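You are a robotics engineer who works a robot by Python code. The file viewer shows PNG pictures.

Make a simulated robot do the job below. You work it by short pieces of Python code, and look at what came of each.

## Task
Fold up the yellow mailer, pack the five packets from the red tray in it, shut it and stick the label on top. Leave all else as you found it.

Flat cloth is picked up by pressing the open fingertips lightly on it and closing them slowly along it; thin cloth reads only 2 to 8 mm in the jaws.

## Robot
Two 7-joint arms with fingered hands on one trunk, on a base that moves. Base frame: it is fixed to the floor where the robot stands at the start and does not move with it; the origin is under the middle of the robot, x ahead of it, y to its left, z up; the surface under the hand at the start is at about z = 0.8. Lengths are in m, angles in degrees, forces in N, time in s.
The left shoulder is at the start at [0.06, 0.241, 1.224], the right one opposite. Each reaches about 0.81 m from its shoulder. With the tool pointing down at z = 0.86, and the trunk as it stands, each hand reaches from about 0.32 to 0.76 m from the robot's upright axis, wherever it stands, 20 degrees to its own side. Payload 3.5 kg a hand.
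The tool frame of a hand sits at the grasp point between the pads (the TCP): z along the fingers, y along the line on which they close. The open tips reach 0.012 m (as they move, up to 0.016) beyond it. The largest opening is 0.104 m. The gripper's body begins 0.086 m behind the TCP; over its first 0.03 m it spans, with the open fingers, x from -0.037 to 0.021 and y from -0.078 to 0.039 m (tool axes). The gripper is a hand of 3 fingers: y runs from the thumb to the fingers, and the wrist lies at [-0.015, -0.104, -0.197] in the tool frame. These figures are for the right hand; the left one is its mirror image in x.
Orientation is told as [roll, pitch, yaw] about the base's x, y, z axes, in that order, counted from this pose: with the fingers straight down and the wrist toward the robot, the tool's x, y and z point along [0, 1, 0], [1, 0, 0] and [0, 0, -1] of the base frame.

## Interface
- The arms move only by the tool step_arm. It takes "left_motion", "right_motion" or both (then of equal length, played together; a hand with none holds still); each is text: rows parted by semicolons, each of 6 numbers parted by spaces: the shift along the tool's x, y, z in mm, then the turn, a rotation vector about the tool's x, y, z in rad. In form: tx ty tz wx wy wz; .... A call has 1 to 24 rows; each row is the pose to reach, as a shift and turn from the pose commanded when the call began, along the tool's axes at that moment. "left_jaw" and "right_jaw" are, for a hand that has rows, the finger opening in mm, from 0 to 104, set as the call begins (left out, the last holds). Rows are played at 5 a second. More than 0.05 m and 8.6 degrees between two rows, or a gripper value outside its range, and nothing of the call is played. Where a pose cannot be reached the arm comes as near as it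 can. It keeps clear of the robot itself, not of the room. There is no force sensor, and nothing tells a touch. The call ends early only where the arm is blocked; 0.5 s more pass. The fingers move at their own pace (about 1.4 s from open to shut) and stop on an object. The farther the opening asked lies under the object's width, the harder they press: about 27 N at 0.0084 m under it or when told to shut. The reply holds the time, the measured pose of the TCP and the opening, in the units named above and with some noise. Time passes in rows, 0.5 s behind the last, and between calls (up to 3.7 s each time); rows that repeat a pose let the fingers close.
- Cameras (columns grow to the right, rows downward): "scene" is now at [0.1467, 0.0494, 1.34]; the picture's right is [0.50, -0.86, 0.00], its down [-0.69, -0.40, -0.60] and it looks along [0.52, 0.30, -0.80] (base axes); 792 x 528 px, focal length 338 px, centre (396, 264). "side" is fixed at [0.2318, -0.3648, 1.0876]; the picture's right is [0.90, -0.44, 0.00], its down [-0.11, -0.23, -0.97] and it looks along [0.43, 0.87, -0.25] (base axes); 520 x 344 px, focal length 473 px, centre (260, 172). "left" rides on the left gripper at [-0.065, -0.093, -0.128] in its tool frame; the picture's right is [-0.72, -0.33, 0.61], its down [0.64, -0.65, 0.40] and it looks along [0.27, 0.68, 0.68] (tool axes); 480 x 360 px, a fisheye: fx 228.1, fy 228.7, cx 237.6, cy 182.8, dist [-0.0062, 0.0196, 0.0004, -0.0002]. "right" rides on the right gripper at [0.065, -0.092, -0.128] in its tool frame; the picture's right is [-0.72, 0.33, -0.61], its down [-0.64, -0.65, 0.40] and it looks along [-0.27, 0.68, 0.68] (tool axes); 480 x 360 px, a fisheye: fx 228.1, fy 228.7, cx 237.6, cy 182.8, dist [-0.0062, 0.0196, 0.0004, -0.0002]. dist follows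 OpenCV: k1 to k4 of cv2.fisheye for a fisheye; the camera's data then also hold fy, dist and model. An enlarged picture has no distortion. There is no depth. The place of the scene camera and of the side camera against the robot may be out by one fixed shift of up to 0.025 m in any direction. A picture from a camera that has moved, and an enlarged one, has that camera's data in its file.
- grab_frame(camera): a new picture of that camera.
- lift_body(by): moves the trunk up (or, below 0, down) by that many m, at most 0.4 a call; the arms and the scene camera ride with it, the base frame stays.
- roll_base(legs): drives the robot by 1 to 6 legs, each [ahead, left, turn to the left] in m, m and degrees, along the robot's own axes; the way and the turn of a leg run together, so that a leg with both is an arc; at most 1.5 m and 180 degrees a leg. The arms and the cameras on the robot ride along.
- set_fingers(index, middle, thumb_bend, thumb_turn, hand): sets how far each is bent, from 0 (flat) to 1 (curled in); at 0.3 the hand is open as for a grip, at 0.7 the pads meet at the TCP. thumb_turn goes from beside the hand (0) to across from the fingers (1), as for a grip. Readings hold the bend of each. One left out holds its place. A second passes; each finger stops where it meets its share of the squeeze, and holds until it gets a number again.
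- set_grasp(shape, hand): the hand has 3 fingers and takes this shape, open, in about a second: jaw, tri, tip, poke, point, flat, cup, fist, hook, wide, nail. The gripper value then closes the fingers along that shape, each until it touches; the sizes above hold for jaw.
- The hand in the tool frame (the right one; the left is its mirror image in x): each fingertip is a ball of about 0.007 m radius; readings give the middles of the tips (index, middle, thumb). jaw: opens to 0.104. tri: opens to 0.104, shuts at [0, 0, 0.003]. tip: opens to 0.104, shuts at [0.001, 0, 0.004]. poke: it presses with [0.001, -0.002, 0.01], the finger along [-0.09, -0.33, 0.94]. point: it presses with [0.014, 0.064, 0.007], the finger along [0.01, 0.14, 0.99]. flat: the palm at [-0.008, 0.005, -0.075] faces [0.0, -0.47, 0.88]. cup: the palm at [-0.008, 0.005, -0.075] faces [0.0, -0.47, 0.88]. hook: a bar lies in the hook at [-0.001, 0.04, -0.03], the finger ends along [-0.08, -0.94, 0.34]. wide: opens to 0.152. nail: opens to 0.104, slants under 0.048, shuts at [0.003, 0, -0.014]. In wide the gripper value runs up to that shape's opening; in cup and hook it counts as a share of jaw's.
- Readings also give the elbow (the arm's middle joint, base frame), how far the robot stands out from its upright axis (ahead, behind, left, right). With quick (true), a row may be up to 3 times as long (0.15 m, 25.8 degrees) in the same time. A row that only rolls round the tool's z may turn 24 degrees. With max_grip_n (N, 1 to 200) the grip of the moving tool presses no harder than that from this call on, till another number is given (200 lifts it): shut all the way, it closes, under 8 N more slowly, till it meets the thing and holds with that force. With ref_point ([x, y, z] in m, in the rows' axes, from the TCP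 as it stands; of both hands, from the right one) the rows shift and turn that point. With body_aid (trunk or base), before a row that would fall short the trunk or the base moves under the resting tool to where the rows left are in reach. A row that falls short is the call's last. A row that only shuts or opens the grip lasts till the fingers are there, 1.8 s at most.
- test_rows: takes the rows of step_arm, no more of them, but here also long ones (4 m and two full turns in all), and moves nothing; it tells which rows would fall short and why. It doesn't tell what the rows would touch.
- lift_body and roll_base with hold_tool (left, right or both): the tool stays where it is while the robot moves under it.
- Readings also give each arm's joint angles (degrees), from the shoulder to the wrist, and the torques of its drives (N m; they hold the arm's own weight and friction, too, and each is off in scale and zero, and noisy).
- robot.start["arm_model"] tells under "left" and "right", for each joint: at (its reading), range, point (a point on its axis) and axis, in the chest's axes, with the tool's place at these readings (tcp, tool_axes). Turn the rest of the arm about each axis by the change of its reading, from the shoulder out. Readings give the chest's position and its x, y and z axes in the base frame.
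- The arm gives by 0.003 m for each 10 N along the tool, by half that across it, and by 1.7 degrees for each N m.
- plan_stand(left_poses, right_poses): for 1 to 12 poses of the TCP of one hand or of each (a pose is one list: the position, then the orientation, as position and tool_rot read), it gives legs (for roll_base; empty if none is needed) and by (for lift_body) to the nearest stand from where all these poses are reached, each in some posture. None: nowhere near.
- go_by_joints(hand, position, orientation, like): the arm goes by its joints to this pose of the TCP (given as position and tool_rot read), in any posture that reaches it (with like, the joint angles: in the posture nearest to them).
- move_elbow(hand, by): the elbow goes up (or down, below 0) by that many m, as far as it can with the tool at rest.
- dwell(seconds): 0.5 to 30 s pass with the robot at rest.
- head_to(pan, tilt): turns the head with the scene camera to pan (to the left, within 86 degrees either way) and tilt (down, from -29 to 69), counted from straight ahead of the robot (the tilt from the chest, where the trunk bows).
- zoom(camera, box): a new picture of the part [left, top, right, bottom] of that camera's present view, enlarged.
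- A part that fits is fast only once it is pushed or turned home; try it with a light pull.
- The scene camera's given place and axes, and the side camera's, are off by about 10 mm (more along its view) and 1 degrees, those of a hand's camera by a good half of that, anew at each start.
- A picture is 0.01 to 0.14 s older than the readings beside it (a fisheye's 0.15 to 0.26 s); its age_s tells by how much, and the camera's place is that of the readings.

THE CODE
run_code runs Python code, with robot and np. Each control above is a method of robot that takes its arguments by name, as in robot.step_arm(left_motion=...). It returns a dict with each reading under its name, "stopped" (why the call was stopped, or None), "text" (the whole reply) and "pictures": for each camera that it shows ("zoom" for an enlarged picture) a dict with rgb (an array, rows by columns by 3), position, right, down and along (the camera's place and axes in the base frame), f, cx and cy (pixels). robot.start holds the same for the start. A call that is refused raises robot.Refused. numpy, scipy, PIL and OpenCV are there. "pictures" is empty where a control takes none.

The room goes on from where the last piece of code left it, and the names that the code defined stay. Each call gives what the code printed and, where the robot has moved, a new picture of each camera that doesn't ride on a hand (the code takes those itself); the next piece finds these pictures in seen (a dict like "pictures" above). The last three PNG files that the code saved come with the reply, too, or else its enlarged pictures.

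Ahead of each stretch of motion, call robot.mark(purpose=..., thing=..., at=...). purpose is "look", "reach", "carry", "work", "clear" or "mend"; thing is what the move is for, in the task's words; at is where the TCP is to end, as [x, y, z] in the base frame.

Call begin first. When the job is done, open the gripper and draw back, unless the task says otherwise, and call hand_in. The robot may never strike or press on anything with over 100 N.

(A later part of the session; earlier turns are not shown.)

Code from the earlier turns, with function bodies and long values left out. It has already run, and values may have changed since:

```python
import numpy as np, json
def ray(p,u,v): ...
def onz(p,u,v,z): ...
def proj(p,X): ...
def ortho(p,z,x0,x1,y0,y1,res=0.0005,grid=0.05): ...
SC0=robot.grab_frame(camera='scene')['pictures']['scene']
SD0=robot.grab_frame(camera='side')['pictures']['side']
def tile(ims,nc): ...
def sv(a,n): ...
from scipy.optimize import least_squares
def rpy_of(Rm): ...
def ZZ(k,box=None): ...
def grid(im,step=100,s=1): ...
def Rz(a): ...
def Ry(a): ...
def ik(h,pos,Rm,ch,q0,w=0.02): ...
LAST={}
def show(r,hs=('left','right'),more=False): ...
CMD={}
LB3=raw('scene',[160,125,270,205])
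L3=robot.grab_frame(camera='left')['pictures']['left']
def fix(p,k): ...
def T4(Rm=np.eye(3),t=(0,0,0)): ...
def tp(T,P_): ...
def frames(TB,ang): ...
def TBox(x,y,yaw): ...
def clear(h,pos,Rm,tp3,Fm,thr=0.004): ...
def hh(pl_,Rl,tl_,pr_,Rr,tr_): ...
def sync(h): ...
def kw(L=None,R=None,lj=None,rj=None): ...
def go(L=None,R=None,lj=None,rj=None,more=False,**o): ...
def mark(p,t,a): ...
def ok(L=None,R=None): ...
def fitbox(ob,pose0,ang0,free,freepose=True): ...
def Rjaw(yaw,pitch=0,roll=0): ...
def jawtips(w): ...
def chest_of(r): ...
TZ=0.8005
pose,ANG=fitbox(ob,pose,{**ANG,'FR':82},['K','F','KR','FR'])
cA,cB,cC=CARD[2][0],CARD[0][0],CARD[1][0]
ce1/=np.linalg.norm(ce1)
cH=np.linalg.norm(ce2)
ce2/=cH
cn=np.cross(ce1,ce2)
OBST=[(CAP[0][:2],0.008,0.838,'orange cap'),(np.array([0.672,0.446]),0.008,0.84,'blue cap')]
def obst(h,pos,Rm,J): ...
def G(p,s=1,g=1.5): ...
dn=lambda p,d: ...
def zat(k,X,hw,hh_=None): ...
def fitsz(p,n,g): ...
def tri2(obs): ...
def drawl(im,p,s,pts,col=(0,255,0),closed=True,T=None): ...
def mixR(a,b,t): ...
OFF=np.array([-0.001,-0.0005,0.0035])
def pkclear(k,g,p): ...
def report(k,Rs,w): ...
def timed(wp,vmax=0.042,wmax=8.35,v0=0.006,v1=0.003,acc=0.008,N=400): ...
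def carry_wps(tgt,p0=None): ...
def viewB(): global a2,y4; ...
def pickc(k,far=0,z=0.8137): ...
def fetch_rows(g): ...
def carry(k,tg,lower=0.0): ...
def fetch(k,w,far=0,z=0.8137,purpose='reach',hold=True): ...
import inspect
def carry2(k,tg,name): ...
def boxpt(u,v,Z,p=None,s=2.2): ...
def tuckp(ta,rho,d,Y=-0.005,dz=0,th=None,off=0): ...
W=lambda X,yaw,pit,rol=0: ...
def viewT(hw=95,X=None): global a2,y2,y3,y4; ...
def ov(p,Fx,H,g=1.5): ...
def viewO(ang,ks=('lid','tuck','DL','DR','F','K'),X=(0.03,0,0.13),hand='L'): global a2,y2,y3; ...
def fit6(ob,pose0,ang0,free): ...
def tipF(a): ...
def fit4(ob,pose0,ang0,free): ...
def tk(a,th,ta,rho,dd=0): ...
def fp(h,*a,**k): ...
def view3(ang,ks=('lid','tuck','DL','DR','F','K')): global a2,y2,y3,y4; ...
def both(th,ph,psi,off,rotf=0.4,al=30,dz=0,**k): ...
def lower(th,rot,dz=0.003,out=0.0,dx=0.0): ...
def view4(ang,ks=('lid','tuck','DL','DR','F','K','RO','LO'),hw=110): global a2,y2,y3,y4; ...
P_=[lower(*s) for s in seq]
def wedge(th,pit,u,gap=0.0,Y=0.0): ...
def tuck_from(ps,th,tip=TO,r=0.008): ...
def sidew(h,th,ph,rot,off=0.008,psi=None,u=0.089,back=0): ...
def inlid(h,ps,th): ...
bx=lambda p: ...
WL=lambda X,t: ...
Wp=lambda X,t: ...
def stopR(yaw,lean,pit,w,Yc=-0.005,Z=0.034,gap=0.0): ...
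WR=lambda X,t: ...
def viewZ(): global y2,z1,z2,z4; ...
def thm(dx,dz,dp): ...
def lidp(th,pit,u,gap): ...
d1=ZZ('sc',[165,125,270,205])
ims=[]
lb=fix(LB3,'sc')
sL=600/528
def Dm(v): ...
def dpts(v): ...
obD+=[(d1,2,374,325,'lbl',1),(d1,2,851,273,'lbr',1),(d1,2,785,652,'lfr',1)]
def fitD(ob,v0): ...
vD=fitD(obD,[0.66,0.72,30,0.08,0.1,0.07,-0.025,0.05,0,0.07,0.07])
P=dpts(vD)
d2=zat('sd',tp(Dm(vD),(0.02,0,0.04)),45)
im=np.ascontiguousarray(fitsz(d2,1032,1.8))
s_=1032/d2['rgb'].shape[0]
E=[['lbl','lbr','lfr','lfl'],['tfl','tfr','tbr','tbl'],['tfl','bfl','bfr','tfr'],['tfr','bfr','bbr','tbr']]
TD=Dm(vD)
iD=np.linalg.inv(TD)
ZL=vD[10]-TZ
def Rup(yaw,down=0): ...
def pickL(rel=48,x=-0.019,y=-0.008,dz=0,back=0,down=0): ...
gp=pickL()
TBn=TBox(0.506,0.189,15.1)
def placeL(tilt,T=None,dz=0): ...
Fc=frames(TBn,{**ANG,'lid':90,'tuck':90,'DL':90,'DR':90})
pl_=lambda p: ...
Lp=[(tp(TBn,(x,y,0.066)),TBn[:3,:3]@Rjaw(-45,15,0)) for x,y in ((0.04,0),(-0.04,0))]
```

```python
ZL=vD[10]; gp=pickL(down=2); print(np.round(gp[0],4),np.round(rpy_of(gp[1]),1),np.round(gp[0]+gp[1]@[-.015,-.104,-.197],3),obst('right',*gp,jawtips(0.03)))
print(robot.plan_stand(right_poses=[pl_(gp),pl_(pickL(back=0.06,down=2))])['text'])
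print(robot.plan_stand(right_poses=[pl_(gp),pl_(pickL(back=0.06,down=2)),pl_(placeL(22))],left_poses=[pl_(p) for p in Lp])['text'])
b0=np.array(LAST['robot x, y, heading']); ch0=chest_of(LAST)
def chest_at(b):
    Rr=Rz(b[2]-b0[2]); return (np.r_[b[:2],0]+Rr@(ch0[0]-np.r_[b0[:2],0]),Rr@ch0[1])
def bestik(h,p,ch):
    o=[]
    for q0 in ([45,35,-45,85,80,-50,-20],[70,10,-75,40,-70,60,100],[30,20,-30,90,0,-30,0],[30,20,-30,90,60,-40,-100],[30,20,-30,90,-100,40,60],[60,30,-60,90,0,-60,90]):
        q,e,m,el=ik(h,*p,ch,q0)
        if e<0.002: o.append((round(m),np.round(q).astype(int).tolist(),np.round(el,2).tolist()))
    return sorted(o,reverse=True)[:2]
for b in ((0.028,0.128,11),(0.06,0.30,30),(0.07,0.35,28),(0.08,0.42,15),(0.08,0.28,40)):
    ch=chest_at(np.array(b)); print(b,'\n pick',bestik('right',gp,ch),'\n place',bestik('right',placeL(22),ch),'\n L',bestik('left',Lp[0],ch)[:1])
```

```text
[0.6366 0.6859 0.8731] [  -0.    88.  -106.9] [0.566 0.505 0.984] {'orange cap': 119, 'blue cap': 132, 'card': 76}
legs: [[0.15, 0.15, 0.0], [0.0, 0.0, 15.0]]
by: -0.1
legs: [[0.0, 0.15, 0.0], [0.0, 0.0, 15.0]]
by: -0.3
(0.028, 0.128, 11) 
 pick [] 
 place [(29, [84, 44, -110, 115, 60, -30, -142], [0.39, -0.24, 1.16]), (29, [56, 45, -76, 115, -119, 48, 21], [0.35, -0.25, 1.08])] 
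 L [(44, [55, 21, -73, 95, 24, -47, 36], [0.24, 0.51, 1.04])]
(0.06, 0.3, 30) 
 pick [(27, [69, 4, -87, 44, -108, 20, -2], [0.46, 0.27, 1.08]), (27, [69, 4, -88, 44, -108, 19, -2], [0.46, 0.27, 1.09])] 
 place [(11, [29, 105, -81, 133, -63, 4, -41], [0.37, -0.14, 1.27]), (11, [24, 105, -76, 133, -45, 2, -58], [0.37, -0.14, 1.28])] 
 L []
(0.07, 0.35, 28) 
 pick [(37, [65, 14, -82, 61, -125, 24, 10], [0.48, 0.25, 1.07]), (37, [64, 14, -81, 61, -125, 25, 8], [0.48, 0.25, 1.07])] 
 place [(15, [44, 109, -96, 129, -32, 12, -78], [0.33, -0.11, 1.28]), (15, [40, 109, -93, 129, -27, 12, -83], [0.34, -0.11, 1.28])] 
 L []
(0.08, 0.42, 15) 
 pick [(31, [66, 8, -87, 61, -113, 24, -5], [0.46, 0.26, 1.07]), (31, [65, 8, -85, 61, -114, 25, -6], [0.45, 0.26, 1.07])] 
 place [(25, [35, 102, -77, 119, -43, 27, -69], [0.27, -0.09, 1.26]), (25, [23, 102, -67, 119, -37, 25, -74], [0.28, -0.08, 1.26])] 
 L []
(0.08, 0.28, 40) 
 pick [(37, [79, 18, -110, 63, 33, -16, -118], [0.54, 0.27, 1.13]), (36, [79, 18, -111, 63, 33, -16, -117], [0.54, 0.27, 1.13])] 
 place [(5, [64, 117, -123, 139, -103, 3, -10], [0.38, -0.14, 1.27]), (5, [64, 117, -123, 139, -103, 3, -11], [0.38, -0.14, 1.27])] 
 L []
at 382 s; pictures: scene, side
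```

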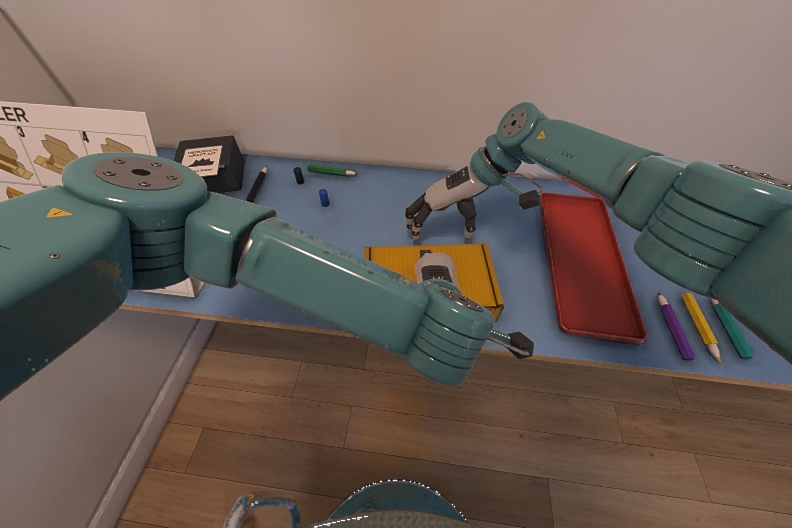

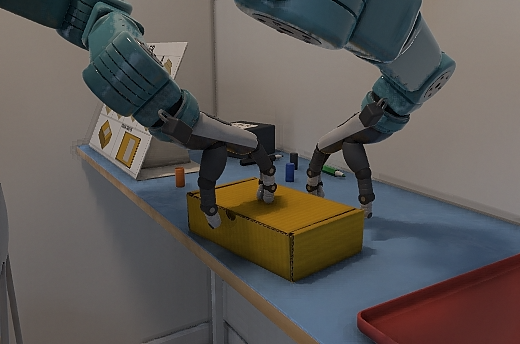

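```python
sc0=fix(SC0,'sc'); print('left wall foot',[np.round(onz(sc0,u,v,0.0),2) for u,v in ((271,262),(200,340))])
b1=np.array([0.07,0.35,28.0])
def Tb(b): return T4(Rz(b[2]),(b[0],b[1],0))
def mv(p,ba,bb): M=Tb(bb)@np.linalg.inv(Tb(ba)); return (tp(M,p[0]),M[:3,:3]@p[1])
pre=pickL(back=0.115,dz=0.055,down=8); gR=mv(pre,b1,b0); print(np.round(pre[0],3),np.round(gR[0],3))
gL=(tp(Tb(b0),(0.37,0.25,0.96)),Rz(b0[2])@Rjaw(-22,12,0)); print(np.round(gL[0],3),np.round(mv(gL,b0,b1)[0],3),obst('left',*mv(gL,b0,b1),jawtips(0.07)))
pl,pr=CMD['left'],CMD['right']
Ls=timed([pl,dn(pl,-0.022),(pl[0]+[-0.03,0.08,0.075],mixR(pl[1],gL[1],0.4)),gL],acc=0.009)
Rs=timed([pr,dn(pr,-0.025),(pr[0]+[0.004,0.003,0.075],mixR(pr[1],gR[1],0.3)),gR],acc=0.009)
n=max(len(Ls),len(Rs)); Ls+= [Ls[-1]]*(n-len(Ls)); Rs+=[Rs[-1]]*(n-len(Rs))
for i,(a,b) in enumerate(zip(Ls,Rs)):
    print(i,np.round(b[0],3),clear('right',*b,jawtips(0.085 if i<3 else 0.035),Fc,0.012),clear('left',*a,jawtips(0.07),Fc,0.008),hh(*a,jawtips(0.07),*b,jawtips(0.05))[0],min(obst('left',*a,jawtips(0.07)).values()))
print(robot.test_rows(**kw(Ls,Rs))['text'])
```

```text
left wall foot [array([0.71, 1.11, 0.  ]), array([0.25, 1.07, 0.  ])]
[0.604 0.577 0.944] [0.605 0.189 0.944]
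[0.344 0.444 0.96 ] [0.279 0.744 0.96 ] {'orange cap': 287, 'blue cap': 461, 'card': 103}
0 [0.613 0.185 0.853] [] ['lid/index:4', 'lid/middle:3'] 79 292
1 [0.613 0.185 0.869] [] [] 79 295
2 [0.613 0.185 0.88 ] [] [] 75 294
3 [0.614 0.186 0.891] [] [] 79 277
4 [0.615 0.186 0.902] [] [] 93 251
5 [0.616 0.187 0.911] [] [] 116 225
6 [0.617 0.188 0.917] [] [] 147 200
7 [0.617 0.188 0.921] [] [] 175 181
8 [0.617 0.188 0.924] [] [] 201 167
9 [0.617 0.188 0.927] [] [] 223 159
10 [0.617 0.188 0.93 ] [] [] 242 154
11 [0.616 0.189 0.933] [] [] 256 152
12 [0.616 0.189 0.935] [] [] 265 151
13 [0.615 0.189 0.938] [] [] 271 151
14 [0.614 0.189 0.94 ] [] [] 277 151
15 [0.612 0.189 0.941] [] [] 285 151
16 [0.611 0.189 0.943] [] [] 293 151
17 [0.609 0.189 0.943] [] [] 301 151
18 [0.608 0.189 0.944] [] [] 305 151
19 [0.607 0.189 0.944] [] [] 306 151
20 [0.606 0.189 0.944] [] [] 306 151
21 [0.605 0.189 0.944] [] [] 307 151
22 [0.605 0.189 0.944] [] [] 307 151
left hand would fall short: row 8, 9, 10, 11, 12, 13, 14, 15, 16, 17, 18, 19, 20, 21, 22, 23 (row 8: joint 4 at its end (1 is at the shoulder); short by 0.036 m and 3.0 degrees; the last pose is in reach with the trunk moved by 0.05 m; with body_aid the robot looks for a place from which the rows are in reach)
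left fingertips at the last pose, as now bent (base frame): [[0.385, 0.428, 0.966], [0.39, 0.444, 0.966], [0.302, 0.451, 0.948]]
right fingertips at the last pose, as now bent (base frame): [[0.608, 0.181, 0.893], [0.594, 0.191, 0.893], [0.61, 0.195, 0.993]]
at 382 s; pictures: scene, side
```

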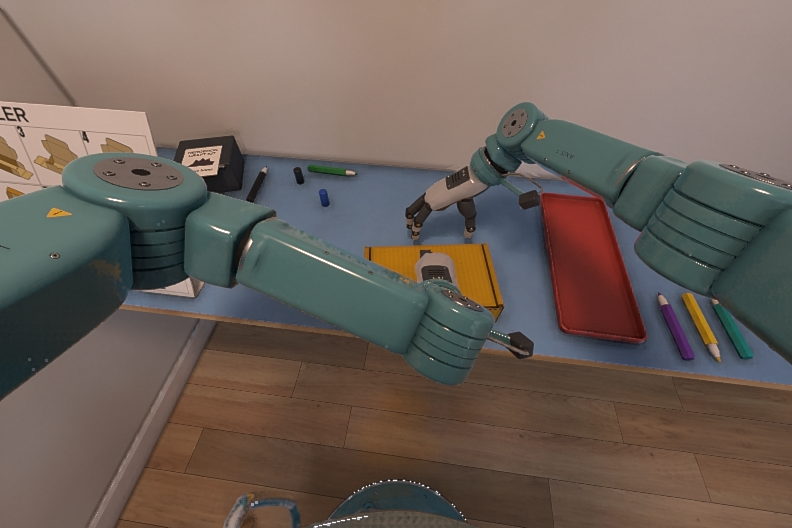

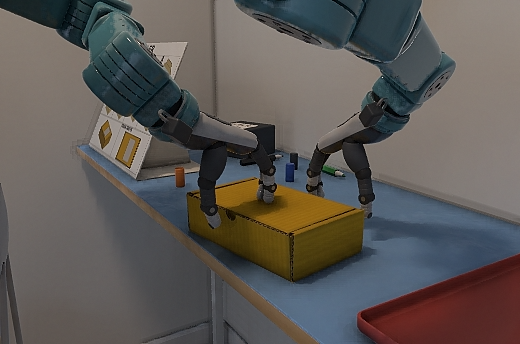

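```python
gL=(tp(Tb(b0),(0.345,0.14,0.915)),Rz(b0[2])@Rjaw(-55,20,0)); print(np.round(gL[0],3),np.round(mv(gL,b0,b1)[0],3),obst('left',*mv(gL,b0,b1),jawtips(0.04)))
Ls=timed([pl,dn(pl,-0.022),(pl[0]+[-0.035,0.05,0.055],mixR(pl[1],gL[1],0.4)),gL],acc=0.009)
Rs=timed([pr,dn(pr,-0.022),(pr[0]+[0.004,0.003,0.07],mixR(pr[1],gR[1],0.3)),gR],acc=0.009)
n=max(len(Ls),len(Rs)); Ls+= [Ls[-1]]*(n-len(Ls)); Rs+=[Rs[-1]]*(n-len(Rs))
print(n,[clear('left',*a,jawtips(0.07),Fc,0.008) for a in Ls[:8]],min(hh(*a,jawtips(0.07),*b,jawtips(0.05))[0] for a,b in zip(Ls,Rs)))
assert ok(Ls,Rs)
mark('clear','mailer',gR[0]); r=go(Ls,Rs,rj=32,more=True); print(r['stands out'])
a2=ZZ('sc',[320,170,590,350]); sv(grid(G(a2,2,1.4)),'a.png'); k1=ZZ('sc',[60,185,200,300]); sv(G(k1,2,1.2),'b.png'); y2=zat('sd',tp(TBn,(0,0,0.04)),90); sv(grid(G(y2,3,1.8)),'c.png')
```

```text
[0.34  0.331 0.915] [0.309 0.636 0.915] {'orange cap': 178, 'blue cap': 377, 'card': 86}
23 [['lid/index:3', 'lid/middle:3'], [], [], [], [], [], [], []] 72
t 386.9 stopped: None
left: p[0.3392, 0.3286, 0.9146] r[0.0, -20.2, -44.5] w0.0693 b[0.43, 0.43, 0.44, 0.99] q[93.3, 69.3, -129.3, 138.9, -8.9, -21.1, 74.9] dev mm [-0.9 -2.5 -0.4] deg [-0.1 -0.1 -0.5]
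   tips(tool) [[-0.0057, 0.0429, 0.0041], [0.0109, 0.0422, 0.0038], [-0.0002, -0.0438, 0.0031]] tau [6.33, 0.35, 4.17, 2.7, -0.25, 0.22, 0.01] elbow [0.1131, 0.6702, 1.1984]
right: p[0.6056, 0.1865, 0.9434] r[1.2, 81.9, -122.9] w0.0325 b[0.58, 0.57, 0.57, 1.0] q[85.8, 37.9, -104.3, 102.1, -133.4, 32.8, 42.4] dev mm [ 0.8 -2.3 -1.1] deg [-0.2 -0.1 -0.2]
   tips(tool) [[0.0067, 0.0229, 0.0038], [-0.011, 0.0243, 0.0038], [0.0, -0.0228, 0.0035]] tau [15.46, 0.66, 5.8, 1.4, -0.4, -0.44, 0.14] elbow [0.411, -0.2063, 1.1718]
[0.593, 0.24, 0.584, 0.473]
at 387 s; pictures: scene, side, a.png, b.png, c.png
```

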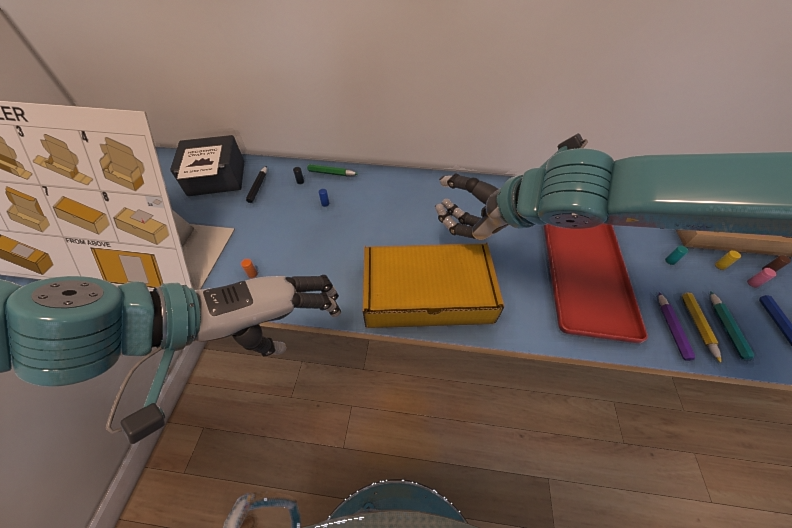

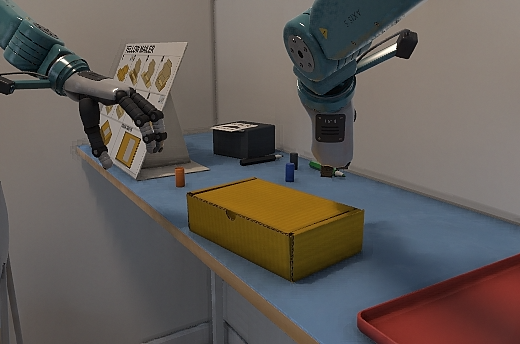

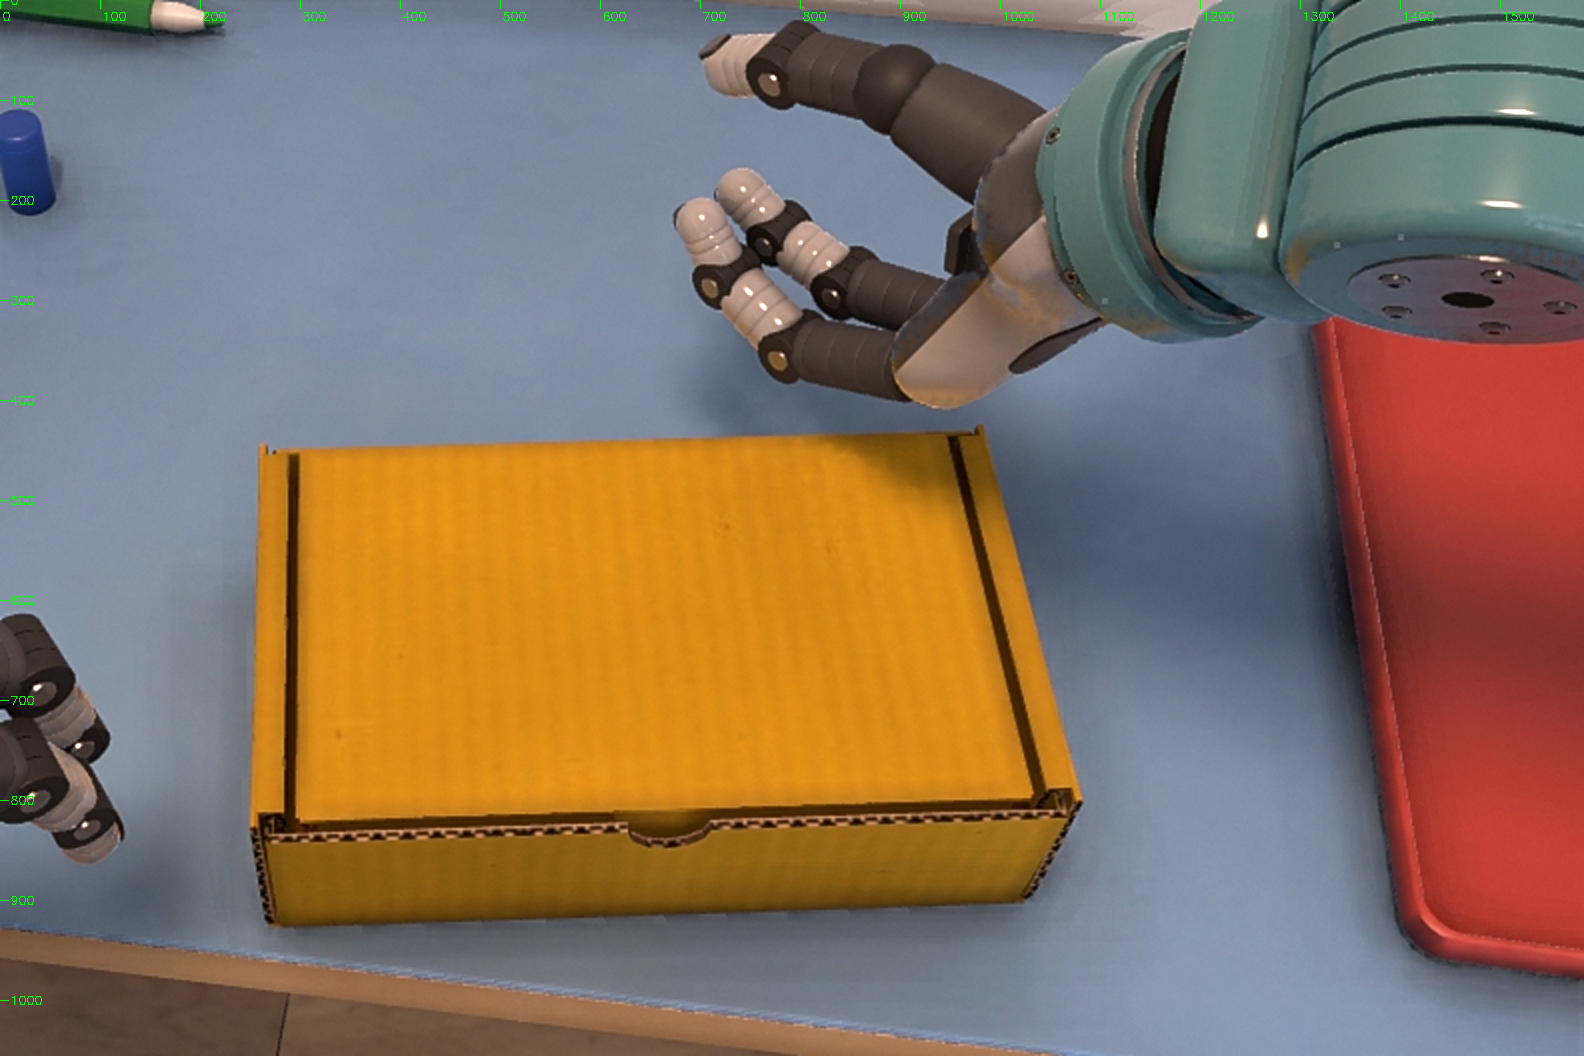

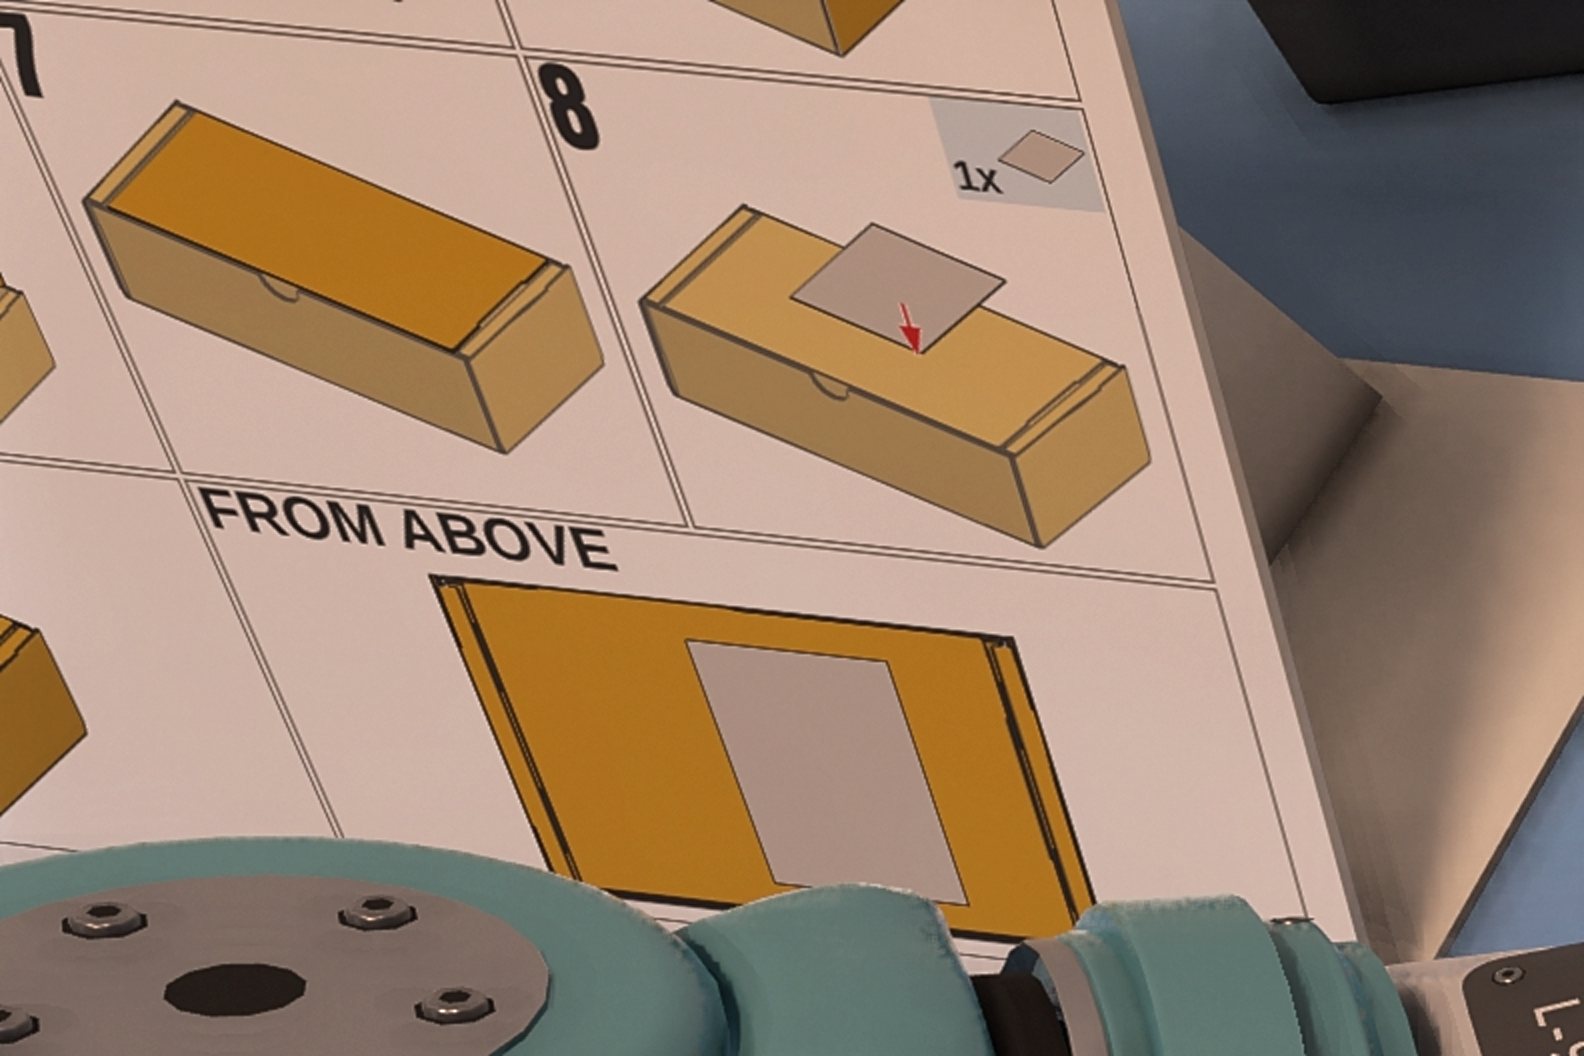

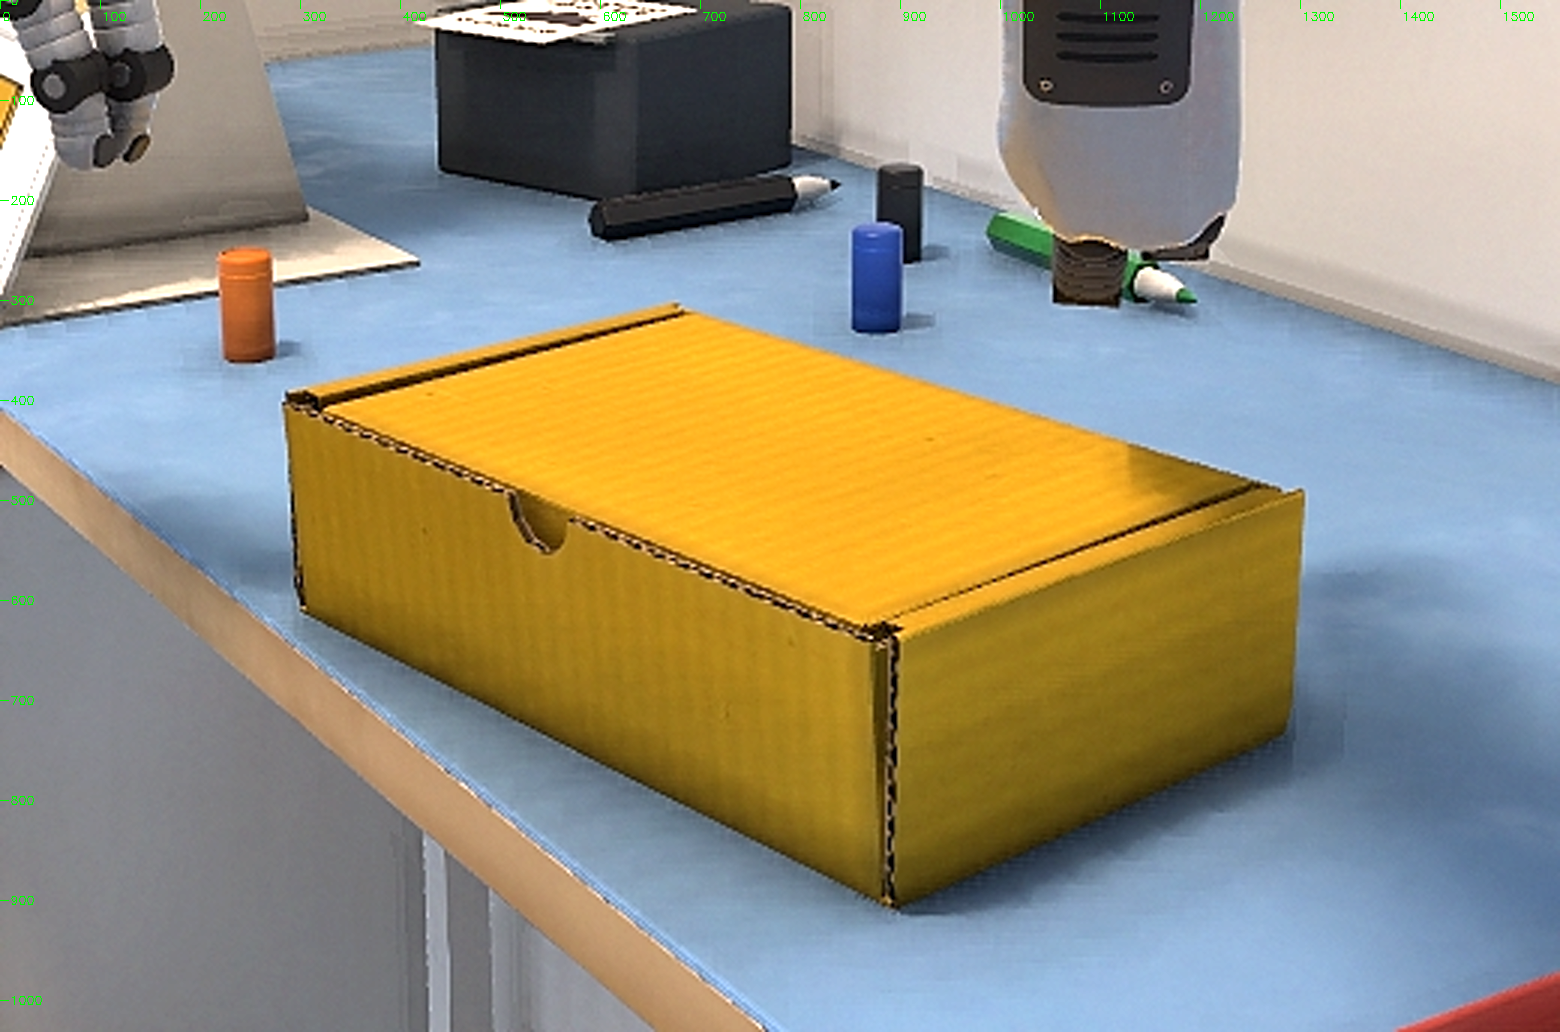

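```python
ob=[(a2,2,260,446,'LO',(0.0585,-0.065,-0.0015)),(a2,2,984,426,'RO',(0.0585,0.065,-0.0015)),(a2,2,251,829,'LO',(0.0585,0.065,-0.0015)),(a2,2,1083,802,'RO',(0.0585,-0.065,-0.0015)),(a2,2,268,925,'LO',(-0.001,0.065,-0.0015)),(a2,2,1027,900,'RO',(-0.001,-0.065,-0.0015)),
(a2,2,297,820,'lid',(0.1255,0.098,-0.0015)),(a2,2,1032,798,'lid',(0.1255,-0.098,-0.0015)),(y2,3,1305,492,'RO',(0.0585,0.065,-0.0015)),(y2,3,1288,731,'RO',(-0.001,0.065,-0.0015)),(y2,3,895,908,'RO',(-0.001,-0.065,-0.0015)),(y2,3,284,402,'LO',(0.0585,0.065,-0.0015)),(y2,3,868,623,'lid',(0.1255,-0.098,-0.0015))]
ANG.update(lid=89,tuck=90,DL=90,DR=90)
ps_,an=fitbox(ob,(0.506,0.189,15),ANG,['lid']); pose=tuple(ps_); TB=TBox(*pose); iT=np.linalg.inv(TB); ANG.update(lid=an['lid']); Fm=frames(TB,ANG)
k2=ZZ('sc',[88,243,168,292]); cp=lambda u,v,p=k1,s=2:(lambda d:((p['position']+d*((cA-p['position'])@cn)/(d@cn))-cA)@np.c_[ce1,ce2])(ray(p,(u+.5)/s-.5,(v+.5)/s-.5))
print(np.round([cp(*uv) for uv in ((431,575),(1014,637),(565,888),(685,640),(887,661),(968,905),(776,883),(1060,940))],4).tolist())
sv(G(k2,2,1.3),'b.png')
d2=zat('sd',tp(TD,(0.02,0,0.04)),42); P=dpts(vD); s_=3; im=np.ascontiguousarray(G(d2,3,1.8))
for e in E: drawl(im,d2,3,np.array([tp(TD,P[k]) for k in e]),T=np.eye(4))
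sv(grid(im),'a.png')
```

```text
pose [ 0.5015  0.1889 15.8456] {'F': 87.5, 'FR': 91.0, 'FL': 91.0, 'K': 90.7, 'lid': 89.9, 'DR': 90.0, 'KR': 91.0, 'KL': 91.0, 'RO': 90.0, 'RS': 90.0, 'RI': 90.0, 'DL': 90.0, 'LO': 90.0, 'LS': 90.0, 'LI': 90.0, 'tuck': 90.0} res [0.8 0.7 0.8 0.7 1.9 1.3 1.2 1.3 0.8 1.8 2.1 1.9 0.8]
Traceback (most recent call last):
  File "code283", line 6, in <module>
    print(np.round([cp(*uv) for uv in ((431,575),(1014,637),(565,888),(685,640),(887,661),(968,905),(776,883),(1060,940))],4).tolist())
                    ~~^^^^^
  File "code283", line 5, in <lambda>
    k2=ZZ('sc',[88,243,168,292]); cp=lambda u,v,p=k1,s=2:(lambda d:((p['position']+d*((cA-p['position'])@cn)/(d@cn))-cA)@np.c_[ce1,ce2])(ray(p,(u+.5)/s-.5,(v+.5)/s-.5))
                                                         ~~~~~~~~~~~~~~~~~~~~~~~~~~~~~~~~~~~~~~~~~~~~~~~~~~~~~~~~~~~~~~~~~~~~~~~~~~~~~~~^^^^^^^^^^^^^^^^^^^^^^^^^^^^^^^^
  File "code283", line 5, in <lambda>
    k2=ZZ('sc',[88,243,168,292]); cp=lambda u,v,p=k1,s=2:(lambda d:((p['position']+d*((cA-p['position'])@cn)/(d@cn))-cA)@np.c_[ce1,ce2])(ray(p,(u+.5)/s-.5,(v+.5)/s-.5))
                                                                                   ~^^~~~~~~~~~~~~~~~~~~~~~~
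TypeError: can't multiply sequence by non-int of type 'numpy.float64'
at 387 s; pictures: 1431_zoom.png
```

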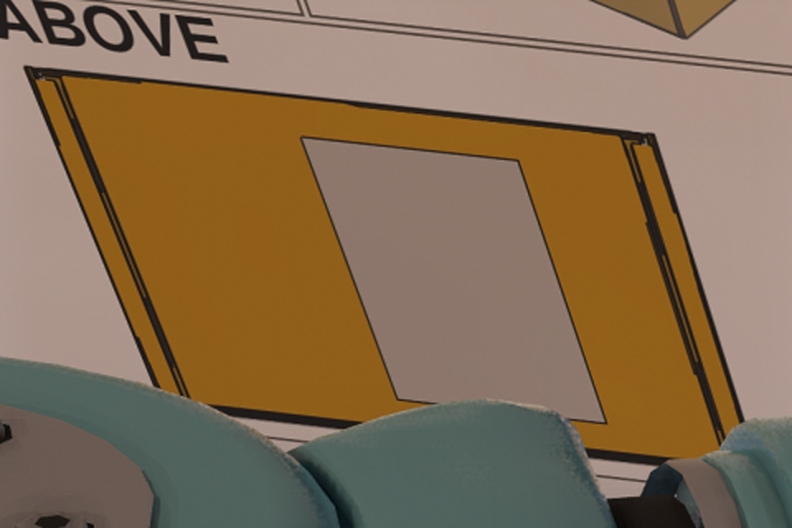

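```python
def cp(u,v,p=k1,s=2):
    X=onz(p,(u+.5)/s-.5,(v+.5)/s-.5,0.8); d=X-p['position']; Y=p['position']+d*((cA-p['position'])@cn)/(d@cn); return (Y-cA)@np.c_[ce1,ce2]
C_=np.array([cp(*uv) for uv in ((431,575),(1014,637),(565,888),(685,640),(887,661),(968,905),(776,883),(1060,941),(640,897))]); sc_=0.219/abs(C_[0,0]-C_[1,0])
ctr=np.array([(C_[0,0]+C_[1,0])/2,(C_[0,1]+C_[1,1]+C_[7,1]+C_[8,1])/4]); print(np.round((C_-ctr)*sc_*1000,1).tolist())
d2=zat('sd',tp(TD,(0.02,0,0.04)),42); P=dpts(vD); im=np.ascontiguousarray(G(d2,3,1.8))
for e in E: drawl(im,d2,3,[np.array([tp(TD,P[k]) for k in e])][0].tolist() and np.array([tp(TD,P[k]) for k in e]),T=np.eye(4))
sv(grid(im),'a.png')
```

```text
[[109.5, 70.5], [-109.5, 62.7], [109.7, -62.7], [19.5, 51.2], [-56.8, 48.7], [-54.2, -55.8], [21.2, -52.7], [-86.7, -69.1], [80.0, -64.1]]
at 387 s; pictures: a.png
```

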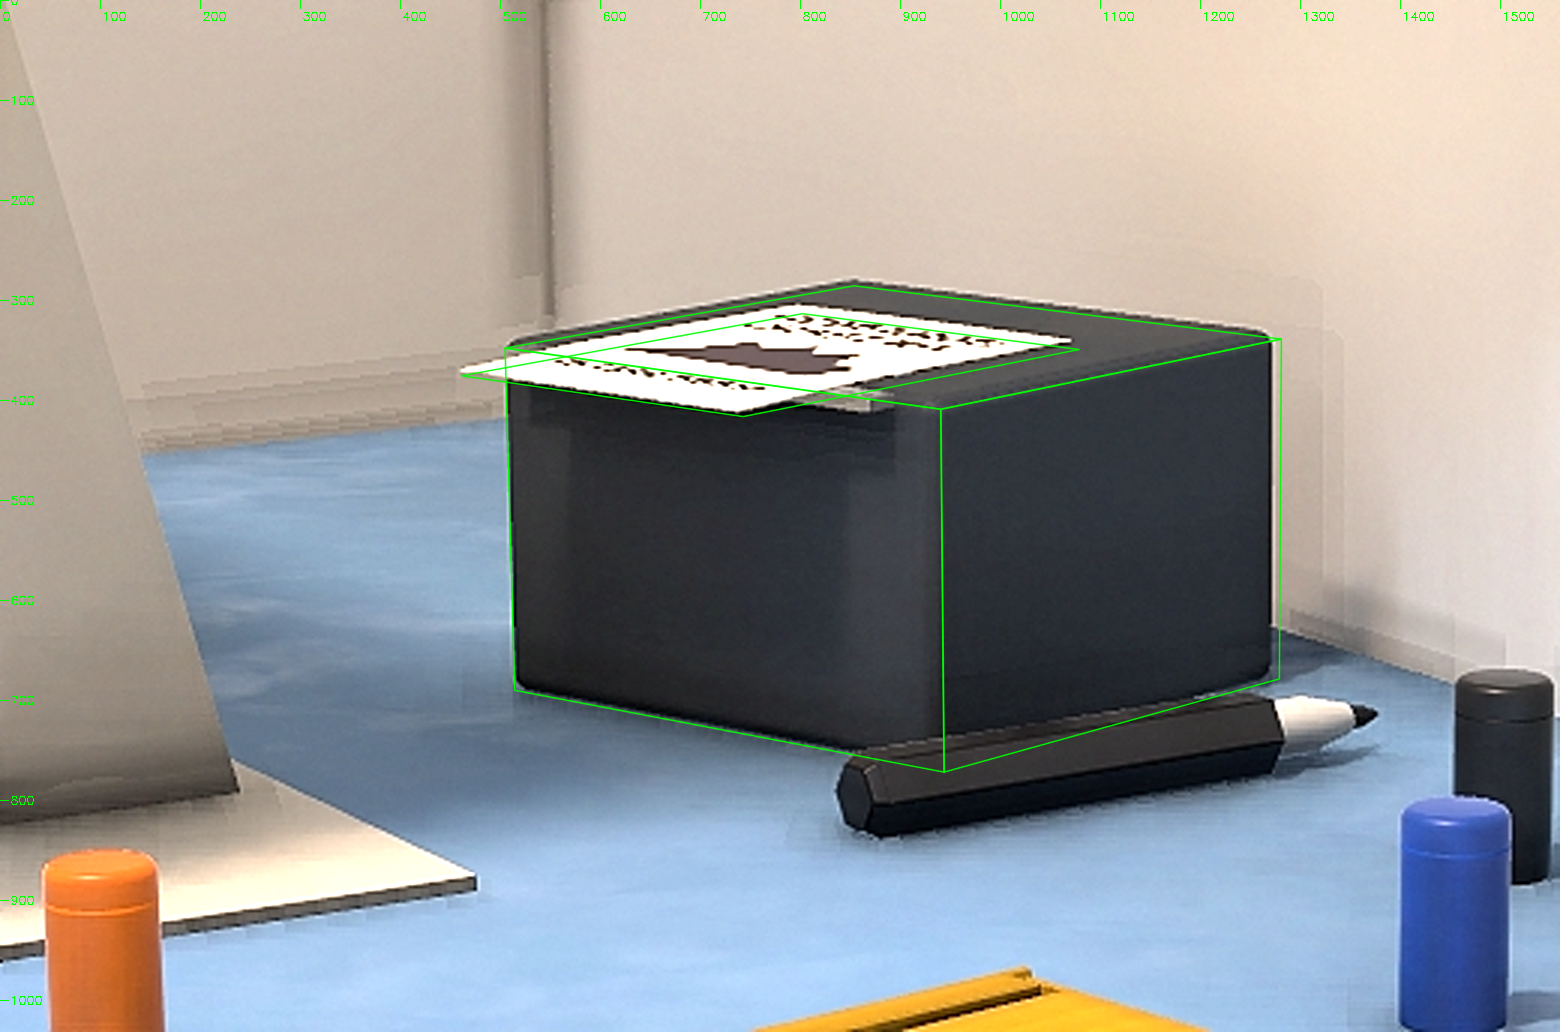

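```python
mark('reach','label',pre[0]); r=robot.roll_base(legs=[[0.10,0.205,17]]); show(r,more=True); sync('left'); sync('right'); print(r['robot x, y, heading'],r['stands out'],r['text'][:200])
print(np.round(pre[0],3)); y4=ZZ('R'); y3=ZZ('L'); sv(np.hstack([G(y3,2,1.4),G(y4,2,1.4)]),'b.png')
```

```text
t 390.6 stopped: stopped in leg 1: the robot was blocked; the commanded pose is now the measured one
left: p[0.3, 0.6174, 0.9146] r[0.0, -20.2, -28.6] w0.0693 b[0.43, 0.43, 0.44, 0.99] q[93.3, 69.3, -129.3, 138.8, -8.9, -21.1, 74.9] dev mm [-40.1 286.3  -0.4] deg [-0.1 -0.2 15.4]
   tips(tool) [[-0.0057, 0.0429, 0.0041], [0.0109, 0.0422, 0.0038], [-0.0002, -0.0438, 0.0031]] tau [6.19, 0.82, 4.12, 2.84, -0.21, 0.3, 0.01] elbow [-0.0122, 0.8881, 1.1985]
right: p[0.5963, 0.5538, 0.9435] r[0.8, 81.9, -107.4] w0.0325 b[0.58, 0.57, 0.57, 1.0] q[85.8, 37.8, -104.2, 102.0, -133.4, 32.8, 42.5] dev mm [ -8.5 365.   -1. ] deg [-0.1 -0.1 15.7]
   tips(tool) [[0.0067, 0.0229, 0.0038], [-0.011, 0.0243, 0.0038], [0.0, -0.0228, 0.0035]] tau [15.06, 0.64, 5.79, 1.0, -0.33, -0.6, 0.1] elbow [0.5176, 0.1201, 1.1693]
[0.0546, 0.3424, 27.0] [0.593, 0.24, 0.584, 0.472] t: 390.6
left_position: [0.3, 0.6174, 0.9146]
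left_tool_rot: [0.0, -20.2, -28.6]
left_gripper_width: 0.0693
left_shape: wide
left_bend: [0.43, 0.43, 0.44, 0.99]
left_fingertips: [[-0.0057, 0.0429, 0.0
[0.604 0.577 0.944]
at 391 s; pictures: scene, side, b.png
```

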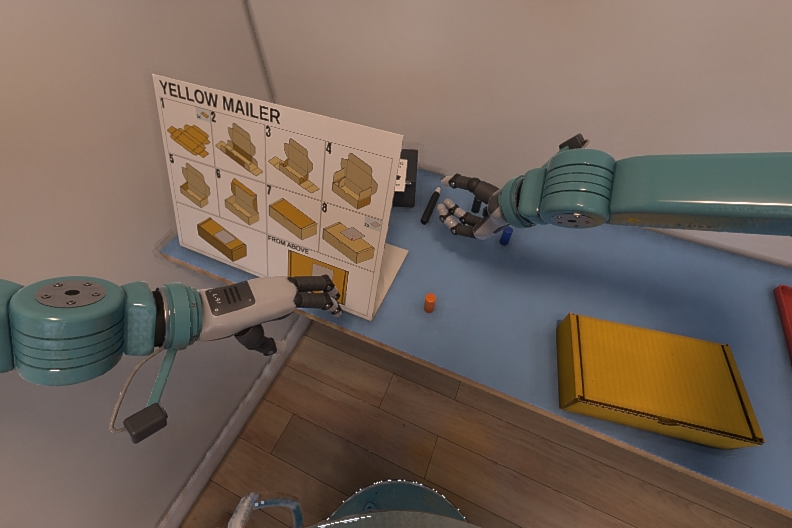

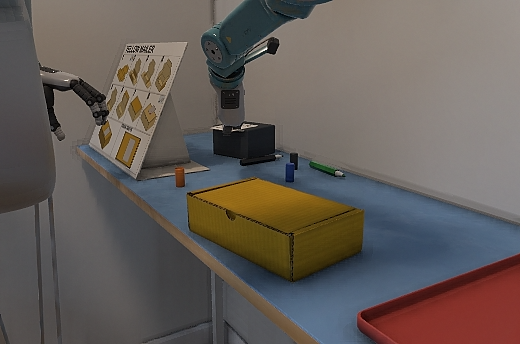

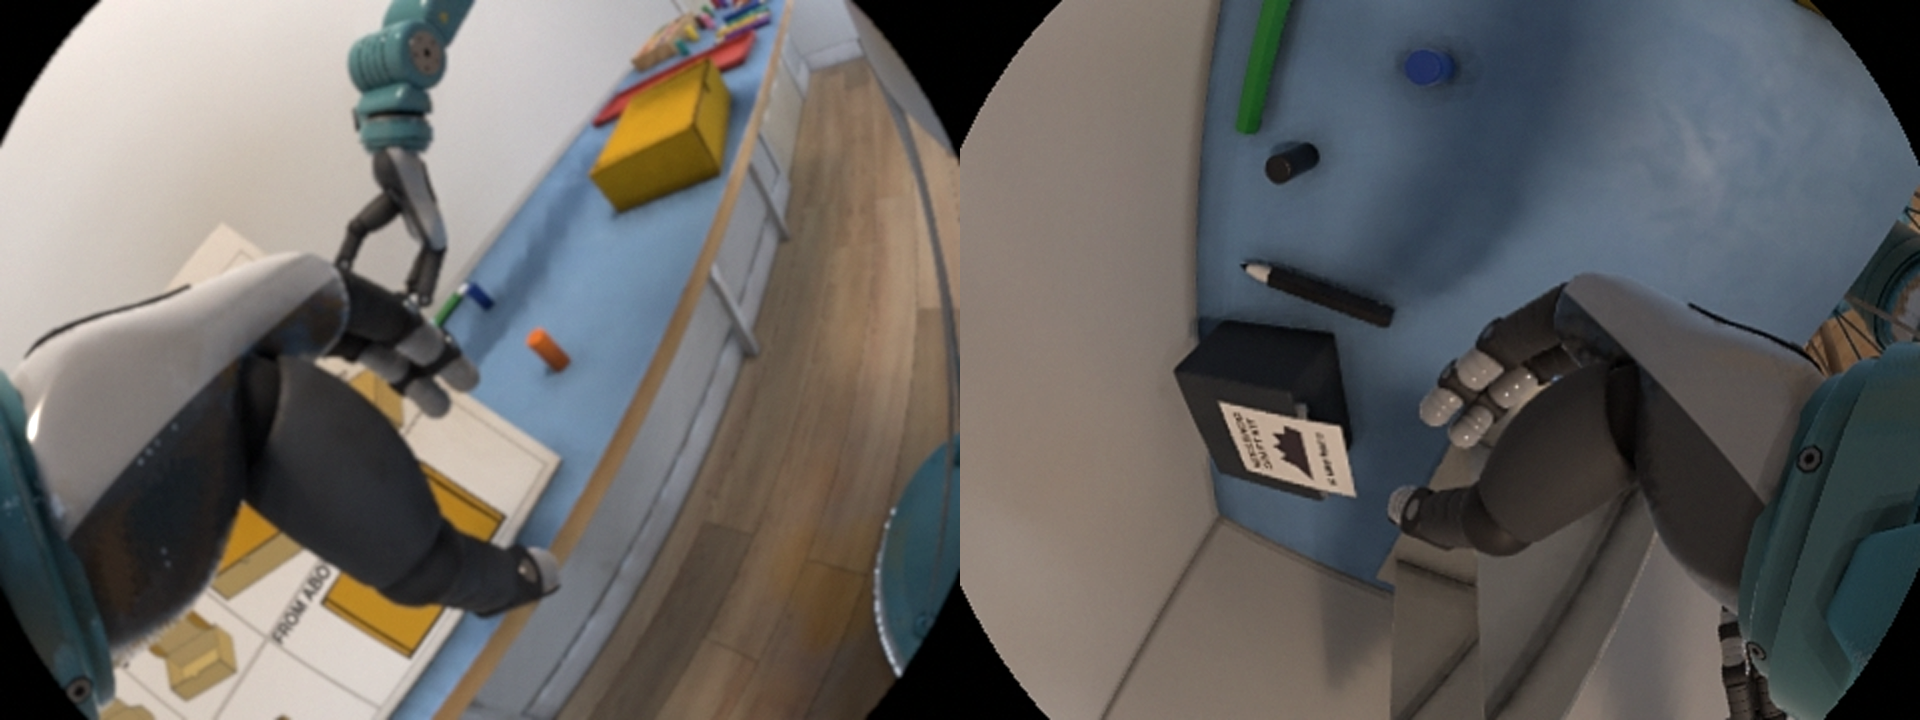

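```python
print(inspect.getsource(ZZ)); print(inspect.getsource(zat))
sc=ZZ('sc'); print('wall foot',[np.round(onz(sc,u,v,0.0),3) for u,v in ((175,525),(300,345))],'table left end',[np.round(onz(sc,u,v,TZ),3) for u,v in ((158,247),(172,236))])
try:
    l3=fix(L3,'L'); print('wood thing',np.round(onz(l3,380,322,0.0),2),np.round(onz(l3,380,322,0.3),2),'base rim',np.round(onz(l3,440,270,0.25),2))
except Exception as e: print(e)
sv(np.hstack([G(L3,2,1.5),G(y3,2,1.5)]),'a.png'); z=ZZ('sc',[100,380,500,528]); sv(G(z,2,1.7),'b.png')
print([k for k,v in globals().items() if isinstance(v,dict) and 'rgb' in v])
```

```text
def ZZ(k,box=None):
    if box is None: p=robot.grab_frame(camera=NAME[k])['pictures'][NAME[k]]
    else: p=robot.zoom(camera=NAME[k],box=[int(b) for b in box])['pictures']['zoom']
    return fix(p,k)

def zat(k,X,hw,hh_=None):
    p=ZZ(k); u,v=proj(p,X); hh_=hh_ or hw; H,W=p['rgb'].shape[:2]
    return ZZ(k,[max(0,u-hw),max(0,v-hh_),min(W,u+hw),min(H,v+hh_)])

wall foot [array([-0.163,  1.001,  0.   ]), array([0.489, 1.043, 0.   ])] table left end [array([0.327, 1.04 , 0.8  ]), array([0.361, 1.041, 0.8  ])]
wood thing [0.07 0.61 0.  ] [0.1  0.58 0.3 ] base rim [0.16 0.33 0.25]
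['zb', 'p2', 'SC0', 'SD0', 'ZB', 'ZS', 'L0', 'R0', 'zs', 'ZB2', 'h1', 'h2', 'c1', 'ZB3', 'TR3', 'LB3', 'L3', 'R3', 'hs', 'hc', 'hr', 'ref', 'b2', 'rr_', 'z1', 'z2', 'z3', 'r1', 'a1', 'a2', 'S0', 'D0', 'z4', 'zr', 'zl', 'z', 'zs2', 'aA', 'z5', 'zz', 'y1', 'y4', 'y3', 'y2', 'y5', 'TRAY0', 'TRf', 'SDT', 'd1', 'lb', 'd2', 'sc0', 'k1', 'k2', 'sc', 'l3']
at 391 s; pictures: a.png, b.png
```

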